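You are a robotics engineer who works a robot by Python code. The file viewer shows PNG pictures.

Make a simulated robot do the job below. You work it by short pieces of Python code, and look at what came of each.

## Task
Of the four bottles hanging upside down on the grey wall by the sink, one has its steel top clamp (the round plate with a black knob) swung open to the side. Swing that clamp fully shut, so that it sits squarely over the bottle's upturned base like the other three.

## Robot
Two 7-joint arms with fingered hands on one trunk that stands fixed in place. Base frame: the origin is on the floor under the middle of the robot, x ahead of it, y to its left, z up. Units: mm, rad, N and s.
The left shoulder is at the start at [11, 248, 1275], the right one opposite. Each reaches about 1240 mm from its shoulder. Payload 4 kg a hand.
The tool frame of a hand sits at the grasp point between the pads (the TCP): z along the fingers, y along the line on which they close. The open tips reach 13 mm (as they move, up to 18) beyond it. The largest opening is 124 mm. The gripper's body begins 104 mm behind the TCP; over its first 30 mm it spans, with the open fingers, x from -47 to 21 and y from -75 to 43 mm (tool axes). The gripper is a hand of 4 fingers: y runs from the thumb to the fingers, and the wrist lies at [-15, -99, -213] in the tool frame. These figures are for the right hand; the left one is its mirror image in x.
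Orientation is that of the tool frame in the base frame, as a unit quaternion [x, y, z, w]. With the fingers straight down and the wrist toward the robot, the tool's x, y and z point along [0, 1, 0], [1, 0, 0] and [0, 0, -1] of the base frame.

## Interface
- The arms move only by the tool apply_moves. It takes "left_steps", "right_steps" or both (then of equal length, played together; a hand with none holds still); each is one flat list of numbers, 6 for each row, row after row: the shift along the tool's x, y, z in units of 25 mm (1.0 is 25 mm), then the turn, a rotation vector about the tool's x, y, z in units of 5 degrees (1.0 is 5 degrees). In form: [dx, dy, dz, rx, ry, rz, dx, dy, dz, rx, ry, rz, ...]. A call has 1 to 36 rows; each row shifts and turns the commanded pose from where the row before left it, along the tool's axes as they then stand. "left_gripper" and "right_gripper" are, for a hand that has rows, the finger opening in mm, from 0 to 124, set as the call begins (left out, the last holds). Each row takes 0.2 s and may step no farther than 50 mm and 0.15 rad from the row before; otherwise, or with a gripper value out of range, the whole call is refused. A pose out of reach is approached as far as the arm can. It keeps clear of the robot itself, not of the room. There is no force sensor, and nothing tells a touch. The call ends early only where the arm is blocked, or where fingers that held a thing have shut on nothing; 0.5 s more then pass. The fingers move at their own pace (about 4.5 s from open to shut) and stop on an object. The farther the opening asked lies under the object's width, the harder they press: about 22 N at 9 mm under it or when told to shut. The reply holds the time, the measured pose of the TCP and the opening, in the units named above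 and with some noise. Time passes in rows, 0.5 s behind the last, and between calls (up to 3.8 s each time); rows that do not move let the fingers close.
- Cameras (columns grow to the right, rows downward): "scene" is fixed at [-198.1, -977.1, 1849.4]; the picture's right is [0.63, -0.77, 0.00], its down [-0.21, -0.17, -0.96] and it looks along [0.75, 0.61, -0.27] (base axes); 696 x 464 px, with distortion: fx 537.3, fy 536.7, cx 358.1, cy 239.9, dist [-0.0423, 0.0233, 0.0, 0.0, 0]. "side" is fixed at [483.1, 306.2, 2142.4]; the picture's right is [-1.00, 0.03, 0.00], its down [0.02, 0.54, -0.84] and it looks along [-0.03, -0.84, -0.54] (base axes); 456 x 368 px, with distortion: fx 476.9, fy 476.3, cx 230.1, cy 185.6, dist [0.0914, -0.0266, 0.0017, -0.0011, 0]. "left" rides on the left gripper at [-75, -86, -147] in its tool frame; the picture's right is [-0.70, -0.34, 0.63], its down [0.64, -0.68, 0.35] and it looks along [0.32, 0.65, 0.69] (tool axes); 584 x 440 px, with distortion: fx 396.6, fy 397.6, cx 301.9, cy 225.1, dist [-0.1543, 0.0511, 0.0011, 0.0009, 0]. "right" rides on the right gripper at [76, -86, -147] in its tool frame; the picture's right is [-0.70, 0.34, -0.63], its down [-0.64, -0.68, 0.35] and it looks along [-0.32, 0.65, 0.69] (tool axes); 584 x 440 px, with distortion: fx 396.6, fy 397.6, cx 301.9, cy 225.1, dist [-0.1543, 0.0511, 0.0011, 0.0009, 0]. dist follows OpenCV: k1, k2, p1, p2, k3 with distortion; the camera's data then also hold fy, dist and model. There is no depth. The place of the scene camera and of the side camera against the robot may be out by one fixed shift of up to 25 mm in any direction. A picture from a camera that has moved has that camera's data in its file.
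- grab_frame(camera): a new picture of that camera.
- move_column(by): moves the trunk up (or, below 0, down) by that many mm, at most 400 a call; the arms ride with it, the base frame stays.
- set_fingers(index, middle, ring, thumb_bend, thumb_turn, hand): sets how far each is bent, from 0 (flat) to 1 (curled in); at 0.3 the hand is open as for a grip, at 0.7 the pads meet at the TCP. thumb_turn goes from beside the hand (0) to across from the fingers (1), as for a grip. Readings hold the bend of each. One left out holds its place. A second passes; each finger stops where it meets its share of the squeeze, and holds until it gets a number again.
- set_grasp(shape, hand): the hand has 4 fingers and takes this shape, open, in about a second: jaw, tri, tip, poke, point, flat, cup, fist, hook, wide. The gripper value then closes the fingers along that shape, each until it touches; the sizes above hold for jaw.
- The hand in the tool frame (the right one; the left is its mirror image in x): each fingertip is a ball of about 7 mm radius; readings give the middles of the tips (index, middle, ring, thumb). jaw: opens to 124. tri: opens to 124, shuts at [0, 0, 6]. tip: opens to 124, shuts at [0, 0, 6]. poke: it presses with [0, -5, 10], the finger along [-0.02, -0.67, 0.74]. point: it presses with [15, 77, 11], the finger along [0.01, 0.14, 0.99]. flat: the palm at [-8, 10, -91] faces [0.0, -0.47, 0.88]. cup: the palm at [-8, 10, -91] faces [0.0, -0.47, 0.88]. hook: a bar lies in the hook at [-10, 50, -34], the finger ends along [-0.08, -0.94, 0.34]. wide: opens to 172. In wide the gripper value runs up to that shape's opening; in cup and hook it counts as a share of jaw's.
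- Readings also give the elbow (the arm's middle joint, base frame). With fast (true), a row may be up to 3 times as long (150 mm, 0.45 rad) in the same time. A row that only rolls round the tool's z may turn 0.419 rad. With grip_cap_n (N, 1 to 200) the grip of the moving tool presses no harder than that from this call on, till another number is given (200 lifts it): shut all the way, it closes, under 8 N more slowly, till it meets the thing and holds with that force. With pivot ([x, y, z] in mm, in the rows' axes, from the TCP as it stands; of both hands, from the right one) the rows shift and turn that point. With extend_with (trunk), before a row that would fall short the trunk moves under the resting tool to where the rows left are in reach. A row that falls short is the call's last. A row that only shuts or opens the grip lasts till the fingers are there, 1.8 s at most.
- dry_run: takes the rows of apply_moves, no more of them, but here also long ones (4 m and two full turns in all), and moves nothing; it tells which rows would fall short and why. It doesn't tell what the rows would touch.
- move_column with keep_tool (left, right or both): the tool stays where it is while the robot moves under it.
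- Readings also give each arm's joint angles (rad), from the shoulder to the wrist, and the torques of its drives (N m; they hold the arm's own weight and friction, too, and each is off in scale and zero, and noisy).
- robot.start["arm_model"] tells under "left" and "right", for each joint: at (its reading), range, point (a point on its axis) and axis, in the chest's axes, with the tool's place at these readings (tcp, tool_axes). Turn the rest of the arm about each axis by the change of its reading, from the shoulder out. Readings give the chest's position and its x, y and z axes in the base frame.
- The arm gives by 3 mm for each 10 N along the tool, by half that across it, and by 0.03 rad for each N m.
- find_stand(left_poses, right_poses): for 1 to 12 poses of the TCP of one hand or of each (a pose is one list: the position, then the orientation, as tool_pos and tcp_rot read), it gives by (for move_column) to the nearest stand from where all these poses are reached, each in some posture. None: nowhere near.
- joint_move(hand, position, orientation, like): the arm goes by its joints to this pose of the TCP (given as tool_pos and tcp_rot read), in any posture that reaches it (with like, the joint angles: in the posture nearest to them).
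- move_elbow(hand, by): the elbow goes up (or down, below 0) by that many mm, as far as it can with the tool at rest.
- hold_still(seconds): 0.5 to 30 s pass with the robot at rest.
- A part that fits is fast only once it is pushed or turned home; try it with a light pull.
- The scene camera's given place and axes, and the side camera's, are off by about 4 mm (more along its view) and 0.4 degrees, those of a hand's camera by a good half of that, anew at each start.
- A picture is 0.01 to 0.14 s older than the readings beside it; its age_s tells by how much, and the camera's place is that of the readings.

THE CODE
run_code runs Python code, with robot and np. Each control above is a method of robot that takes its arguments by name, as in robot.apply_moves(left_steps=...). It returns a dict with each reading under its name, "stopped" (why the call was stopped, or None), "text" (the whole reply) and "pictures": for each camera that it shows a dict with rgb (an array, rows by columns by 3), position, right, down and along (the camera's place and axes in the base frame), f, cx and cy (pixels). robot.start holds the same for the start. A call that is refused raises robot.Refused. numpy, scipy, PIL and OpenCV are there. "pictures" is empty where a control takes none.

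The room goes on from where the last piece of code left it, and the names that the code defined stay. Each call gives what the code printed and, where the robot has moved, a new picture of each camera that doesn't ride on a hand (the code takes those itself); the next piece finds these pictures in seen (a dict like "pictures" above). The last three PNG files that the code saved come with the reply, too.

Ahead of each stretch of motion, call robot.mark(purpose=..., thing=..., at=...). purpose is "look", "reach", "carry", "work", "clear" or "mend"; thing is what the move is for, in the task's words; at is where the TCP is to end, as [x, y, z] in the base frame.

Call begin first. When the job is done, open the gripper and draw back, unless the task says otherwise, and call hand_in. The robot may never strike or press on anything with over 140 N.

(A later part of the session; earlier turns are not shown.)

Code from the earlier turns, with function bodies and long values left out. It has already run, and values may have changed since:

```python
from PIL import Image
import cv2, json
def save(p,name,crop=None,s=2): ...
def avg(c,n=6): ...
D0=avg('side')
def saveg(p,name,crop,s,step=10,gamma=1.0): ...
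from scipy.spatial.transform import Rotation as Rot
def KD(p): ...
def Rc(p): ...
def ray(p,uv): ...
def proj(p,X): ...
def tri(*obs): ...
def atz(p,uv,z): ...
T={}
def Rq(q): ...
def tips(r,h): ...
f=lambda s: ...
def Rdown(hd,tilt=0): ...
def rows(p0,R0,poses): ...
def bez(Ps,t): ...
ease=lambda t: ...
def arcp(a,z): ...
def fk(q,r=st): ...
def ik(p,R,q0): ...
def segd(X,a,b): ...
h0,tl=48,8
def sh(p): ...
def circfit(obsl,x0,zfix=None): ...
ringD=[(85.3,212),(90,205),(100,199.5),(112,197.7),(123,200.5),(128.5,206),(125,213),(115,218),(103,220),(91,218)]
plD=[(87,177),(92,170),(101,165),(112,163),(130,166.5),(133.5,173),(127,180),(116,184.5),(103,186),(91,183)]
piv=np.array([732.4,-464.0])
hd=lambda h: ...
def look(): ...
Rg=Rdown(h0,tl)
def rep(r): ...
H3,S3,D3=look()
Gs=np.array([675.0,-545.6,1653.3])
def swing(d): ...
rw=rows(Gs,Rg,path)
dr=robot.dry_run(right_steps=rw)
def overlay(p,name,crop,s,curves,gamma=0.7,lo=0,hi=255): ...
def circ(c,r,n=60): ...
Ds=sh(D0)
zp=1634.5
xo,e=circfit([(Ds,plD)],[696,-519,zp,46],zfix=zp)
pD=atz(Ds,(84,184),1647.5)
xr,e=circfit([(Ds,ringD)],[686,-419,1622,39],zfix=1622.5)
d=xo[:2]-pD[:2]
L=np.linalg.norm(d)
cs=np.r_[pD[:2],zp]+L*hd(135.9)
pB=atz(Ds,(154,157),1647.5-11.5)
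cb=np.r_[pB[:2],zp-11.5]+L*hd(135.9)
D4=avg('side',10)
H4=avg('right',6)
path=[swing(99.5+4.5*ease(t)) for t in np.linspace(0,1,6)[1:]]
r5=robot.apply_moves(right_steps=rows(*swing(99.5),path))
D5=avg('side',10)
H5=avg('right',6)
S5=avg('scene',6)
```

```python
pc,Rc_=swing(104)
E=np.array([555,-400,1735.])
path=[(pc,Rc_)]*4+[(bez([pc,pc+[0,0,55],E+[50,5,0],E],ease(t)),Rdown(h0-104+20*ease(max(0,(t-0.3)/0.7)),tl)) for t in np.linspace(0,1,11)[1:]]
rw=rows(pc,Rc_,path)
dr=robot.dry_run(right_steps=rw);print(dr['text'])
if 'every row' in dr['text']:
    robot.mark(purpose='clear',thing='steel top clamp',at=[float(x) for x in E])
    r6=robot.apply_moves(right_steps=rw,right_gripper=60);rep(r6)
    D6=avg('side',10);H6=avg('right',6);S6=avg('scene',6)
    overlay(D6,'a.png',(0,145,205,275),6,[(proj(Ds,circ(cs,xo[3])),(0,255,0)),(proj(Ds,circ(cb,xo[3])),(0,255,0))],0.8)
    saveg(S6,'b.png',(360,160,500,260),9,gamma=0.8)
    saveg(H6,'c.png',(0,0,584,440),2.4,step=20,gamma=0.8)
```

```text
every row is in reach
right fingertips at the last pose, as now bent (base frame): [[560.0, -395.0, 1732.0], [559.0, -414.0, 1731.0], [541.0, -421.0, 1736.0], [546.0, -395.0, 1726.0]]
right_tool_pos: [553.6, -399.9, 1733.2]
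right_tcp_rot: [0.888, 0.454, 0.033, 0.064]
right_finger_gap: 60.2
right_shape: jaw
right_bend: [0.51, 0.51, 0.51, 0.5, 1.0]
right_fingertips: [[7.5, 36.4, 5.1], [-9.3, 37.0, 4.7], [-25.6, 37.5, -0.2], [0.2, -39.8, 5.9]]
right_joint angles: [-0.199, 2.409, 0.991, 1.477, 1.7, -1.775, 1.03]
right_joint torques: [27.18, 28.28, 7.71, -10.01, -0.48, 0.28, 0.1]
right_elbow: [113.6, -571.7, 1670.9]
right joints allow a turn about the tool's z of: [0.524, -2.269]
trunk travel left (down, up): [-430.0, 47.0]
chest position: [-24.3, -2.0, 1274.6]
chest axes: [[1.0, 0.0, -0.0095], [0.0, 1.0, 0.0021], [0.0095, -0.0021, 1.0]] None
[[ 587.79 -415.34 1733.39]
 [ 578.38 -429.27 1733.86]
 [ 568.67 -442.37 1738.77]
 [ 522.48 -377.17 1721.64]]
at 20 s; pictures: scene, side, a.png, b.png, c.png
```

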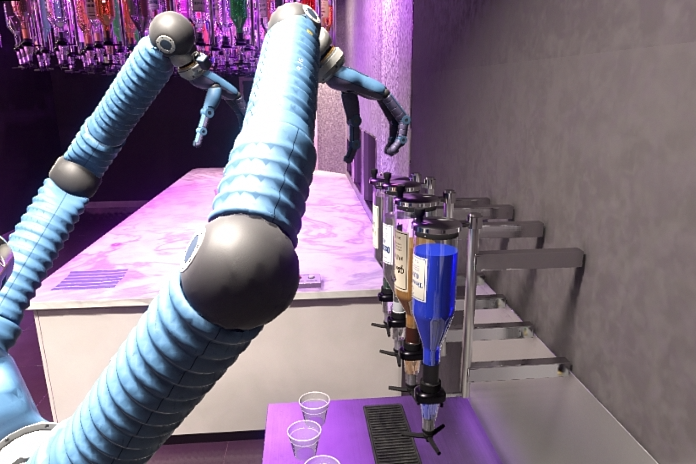

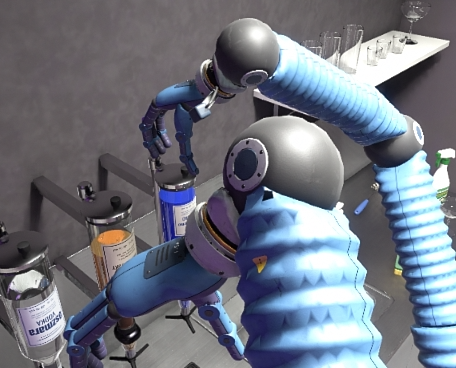

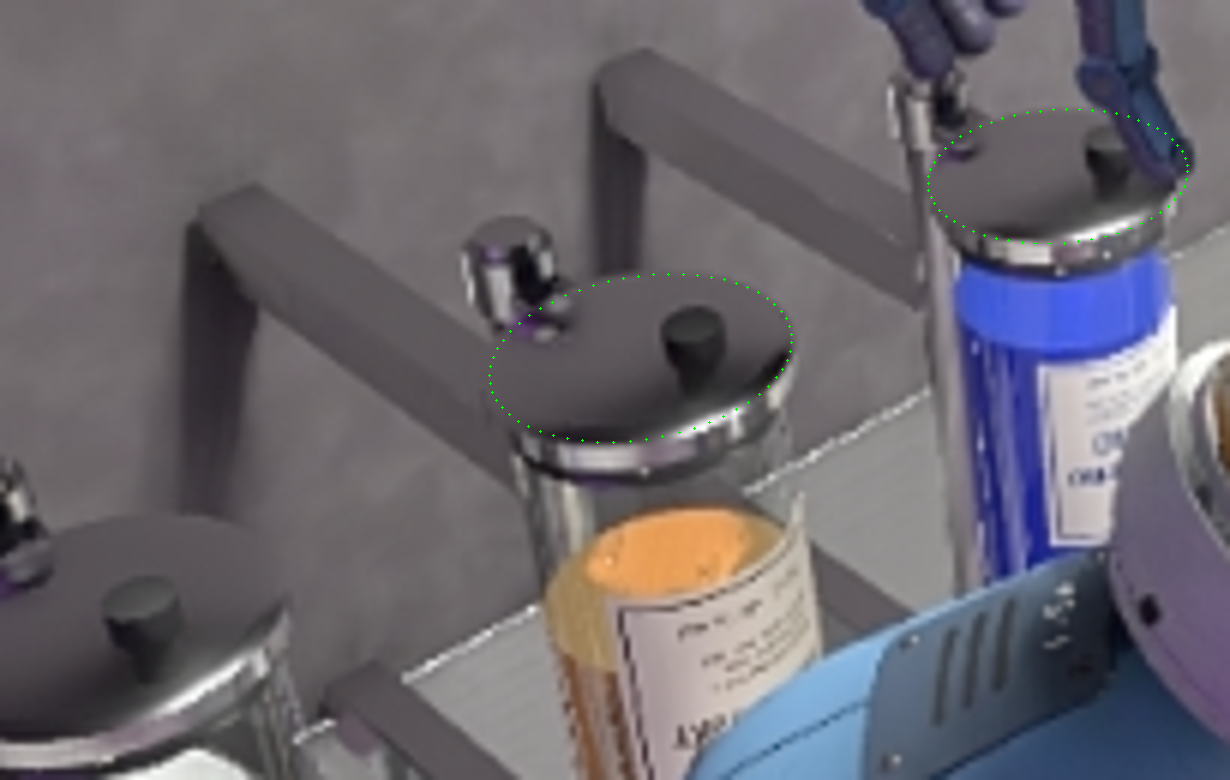

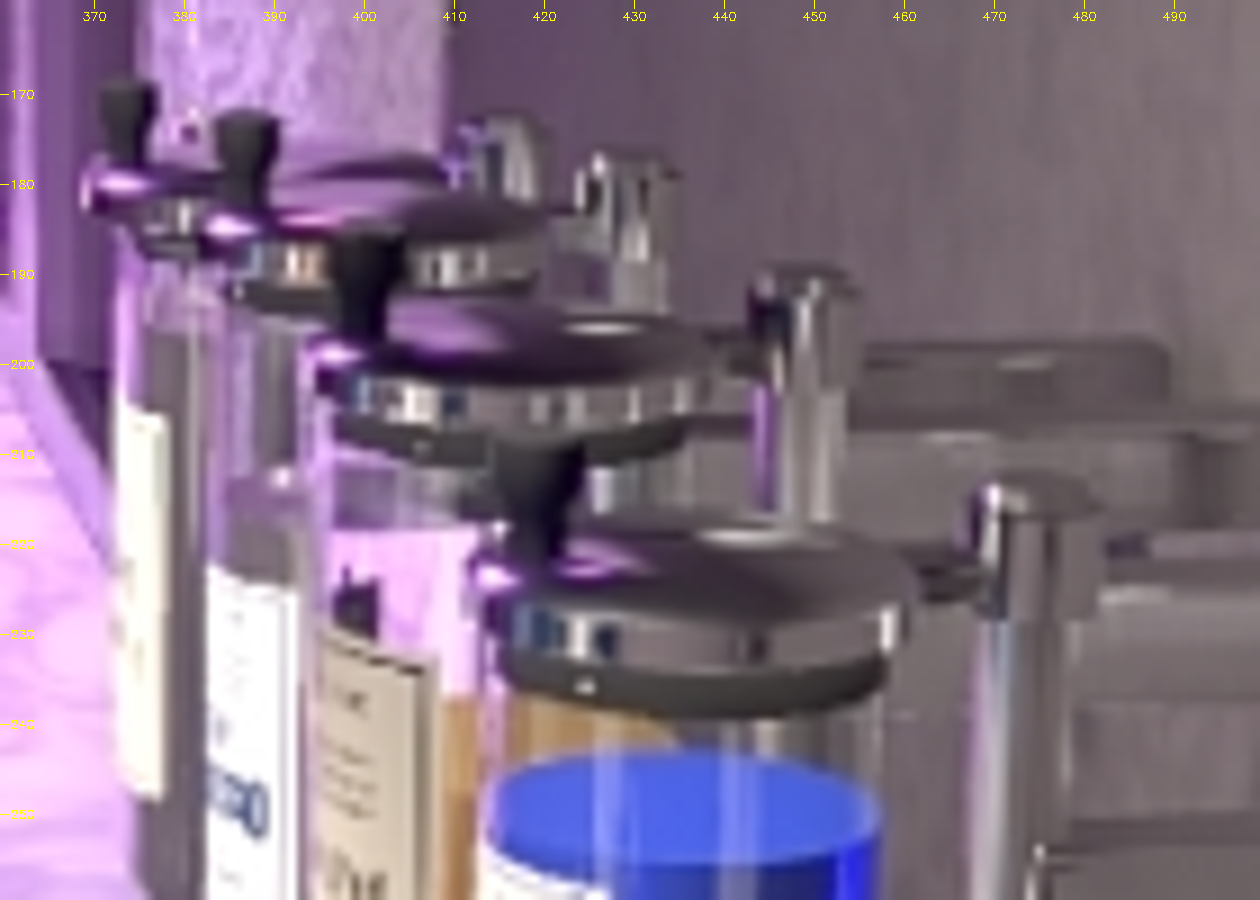

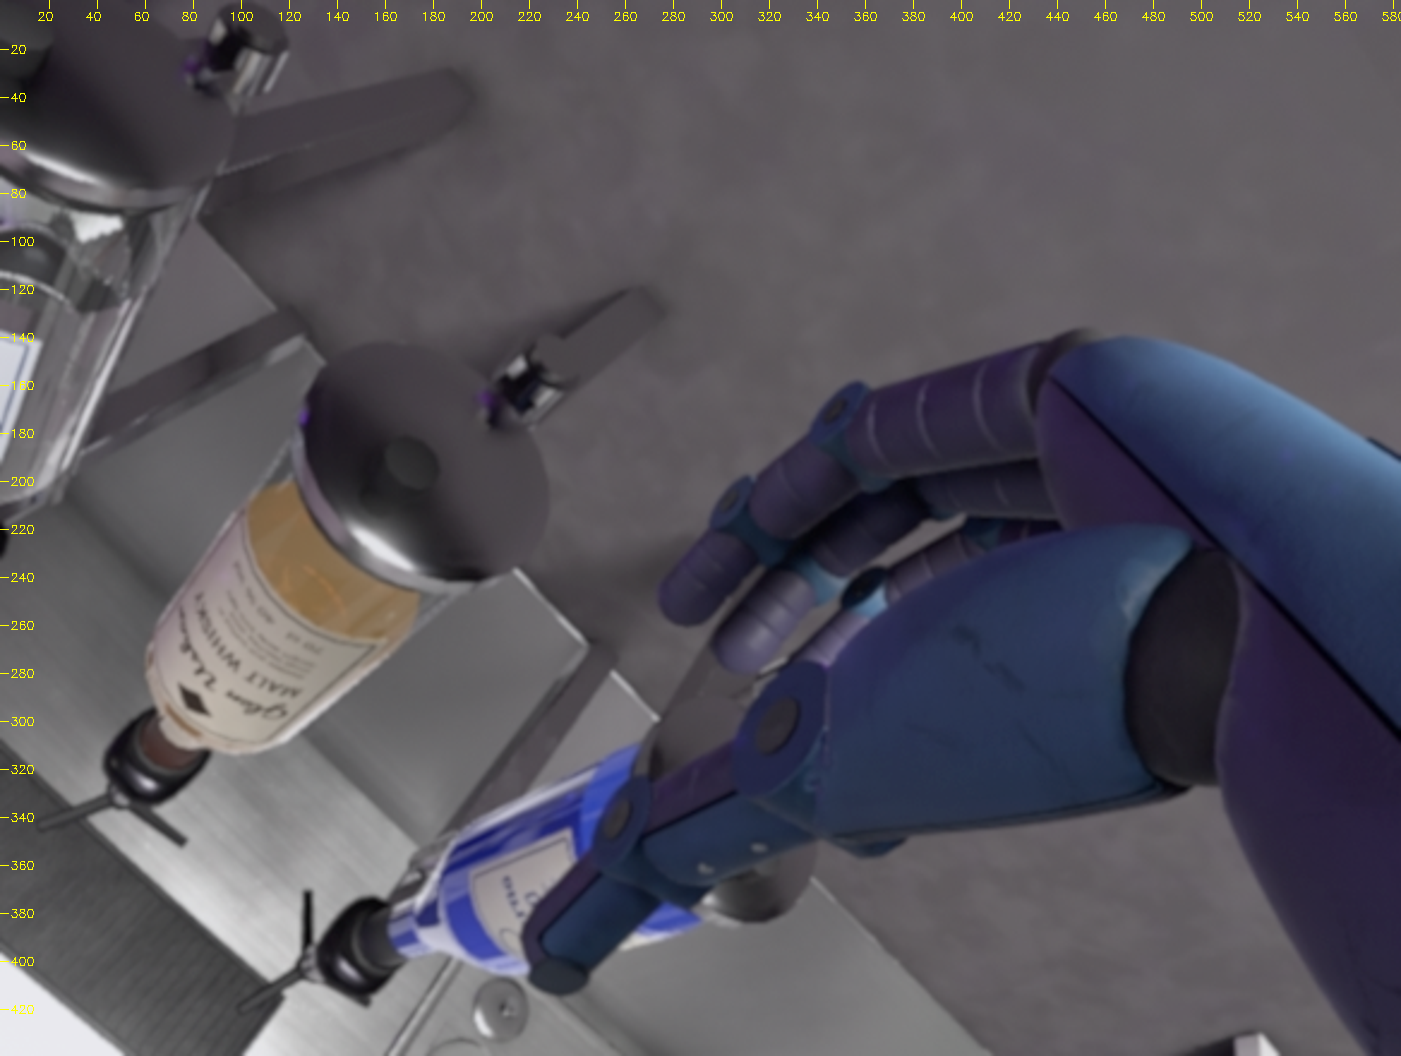

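```python
k,e=tri((S6,(400,185.3)),(D6,(115.2,198.8)));print(k,e,'mid of neighbours',(T['bknob']+T['vknob'])/2)
d=k-T['apost'];print(np.degrees(np.arctan2(d[1],d[0])),np.hypot(*d[:2]))
d=atz(H6,(172.5,194),1658.7)-atz(H6,(231,152),1647.3);print(np.degrees(np.arctan2(d[1],d[0])),np.hypot(*d[:2]))
```

```text
[ 659.65 -380.67 1672.32] [0.84 0.84] mid of neighbours [ 660.75 -381.98 1666.73]
135.5660008556797 98.08627750969193
134.55654942139773 95.24055030478571
at 20 s; pictures: none, as the robot has not moved
```

Request:
hand_in()

```text
Handed in.
```

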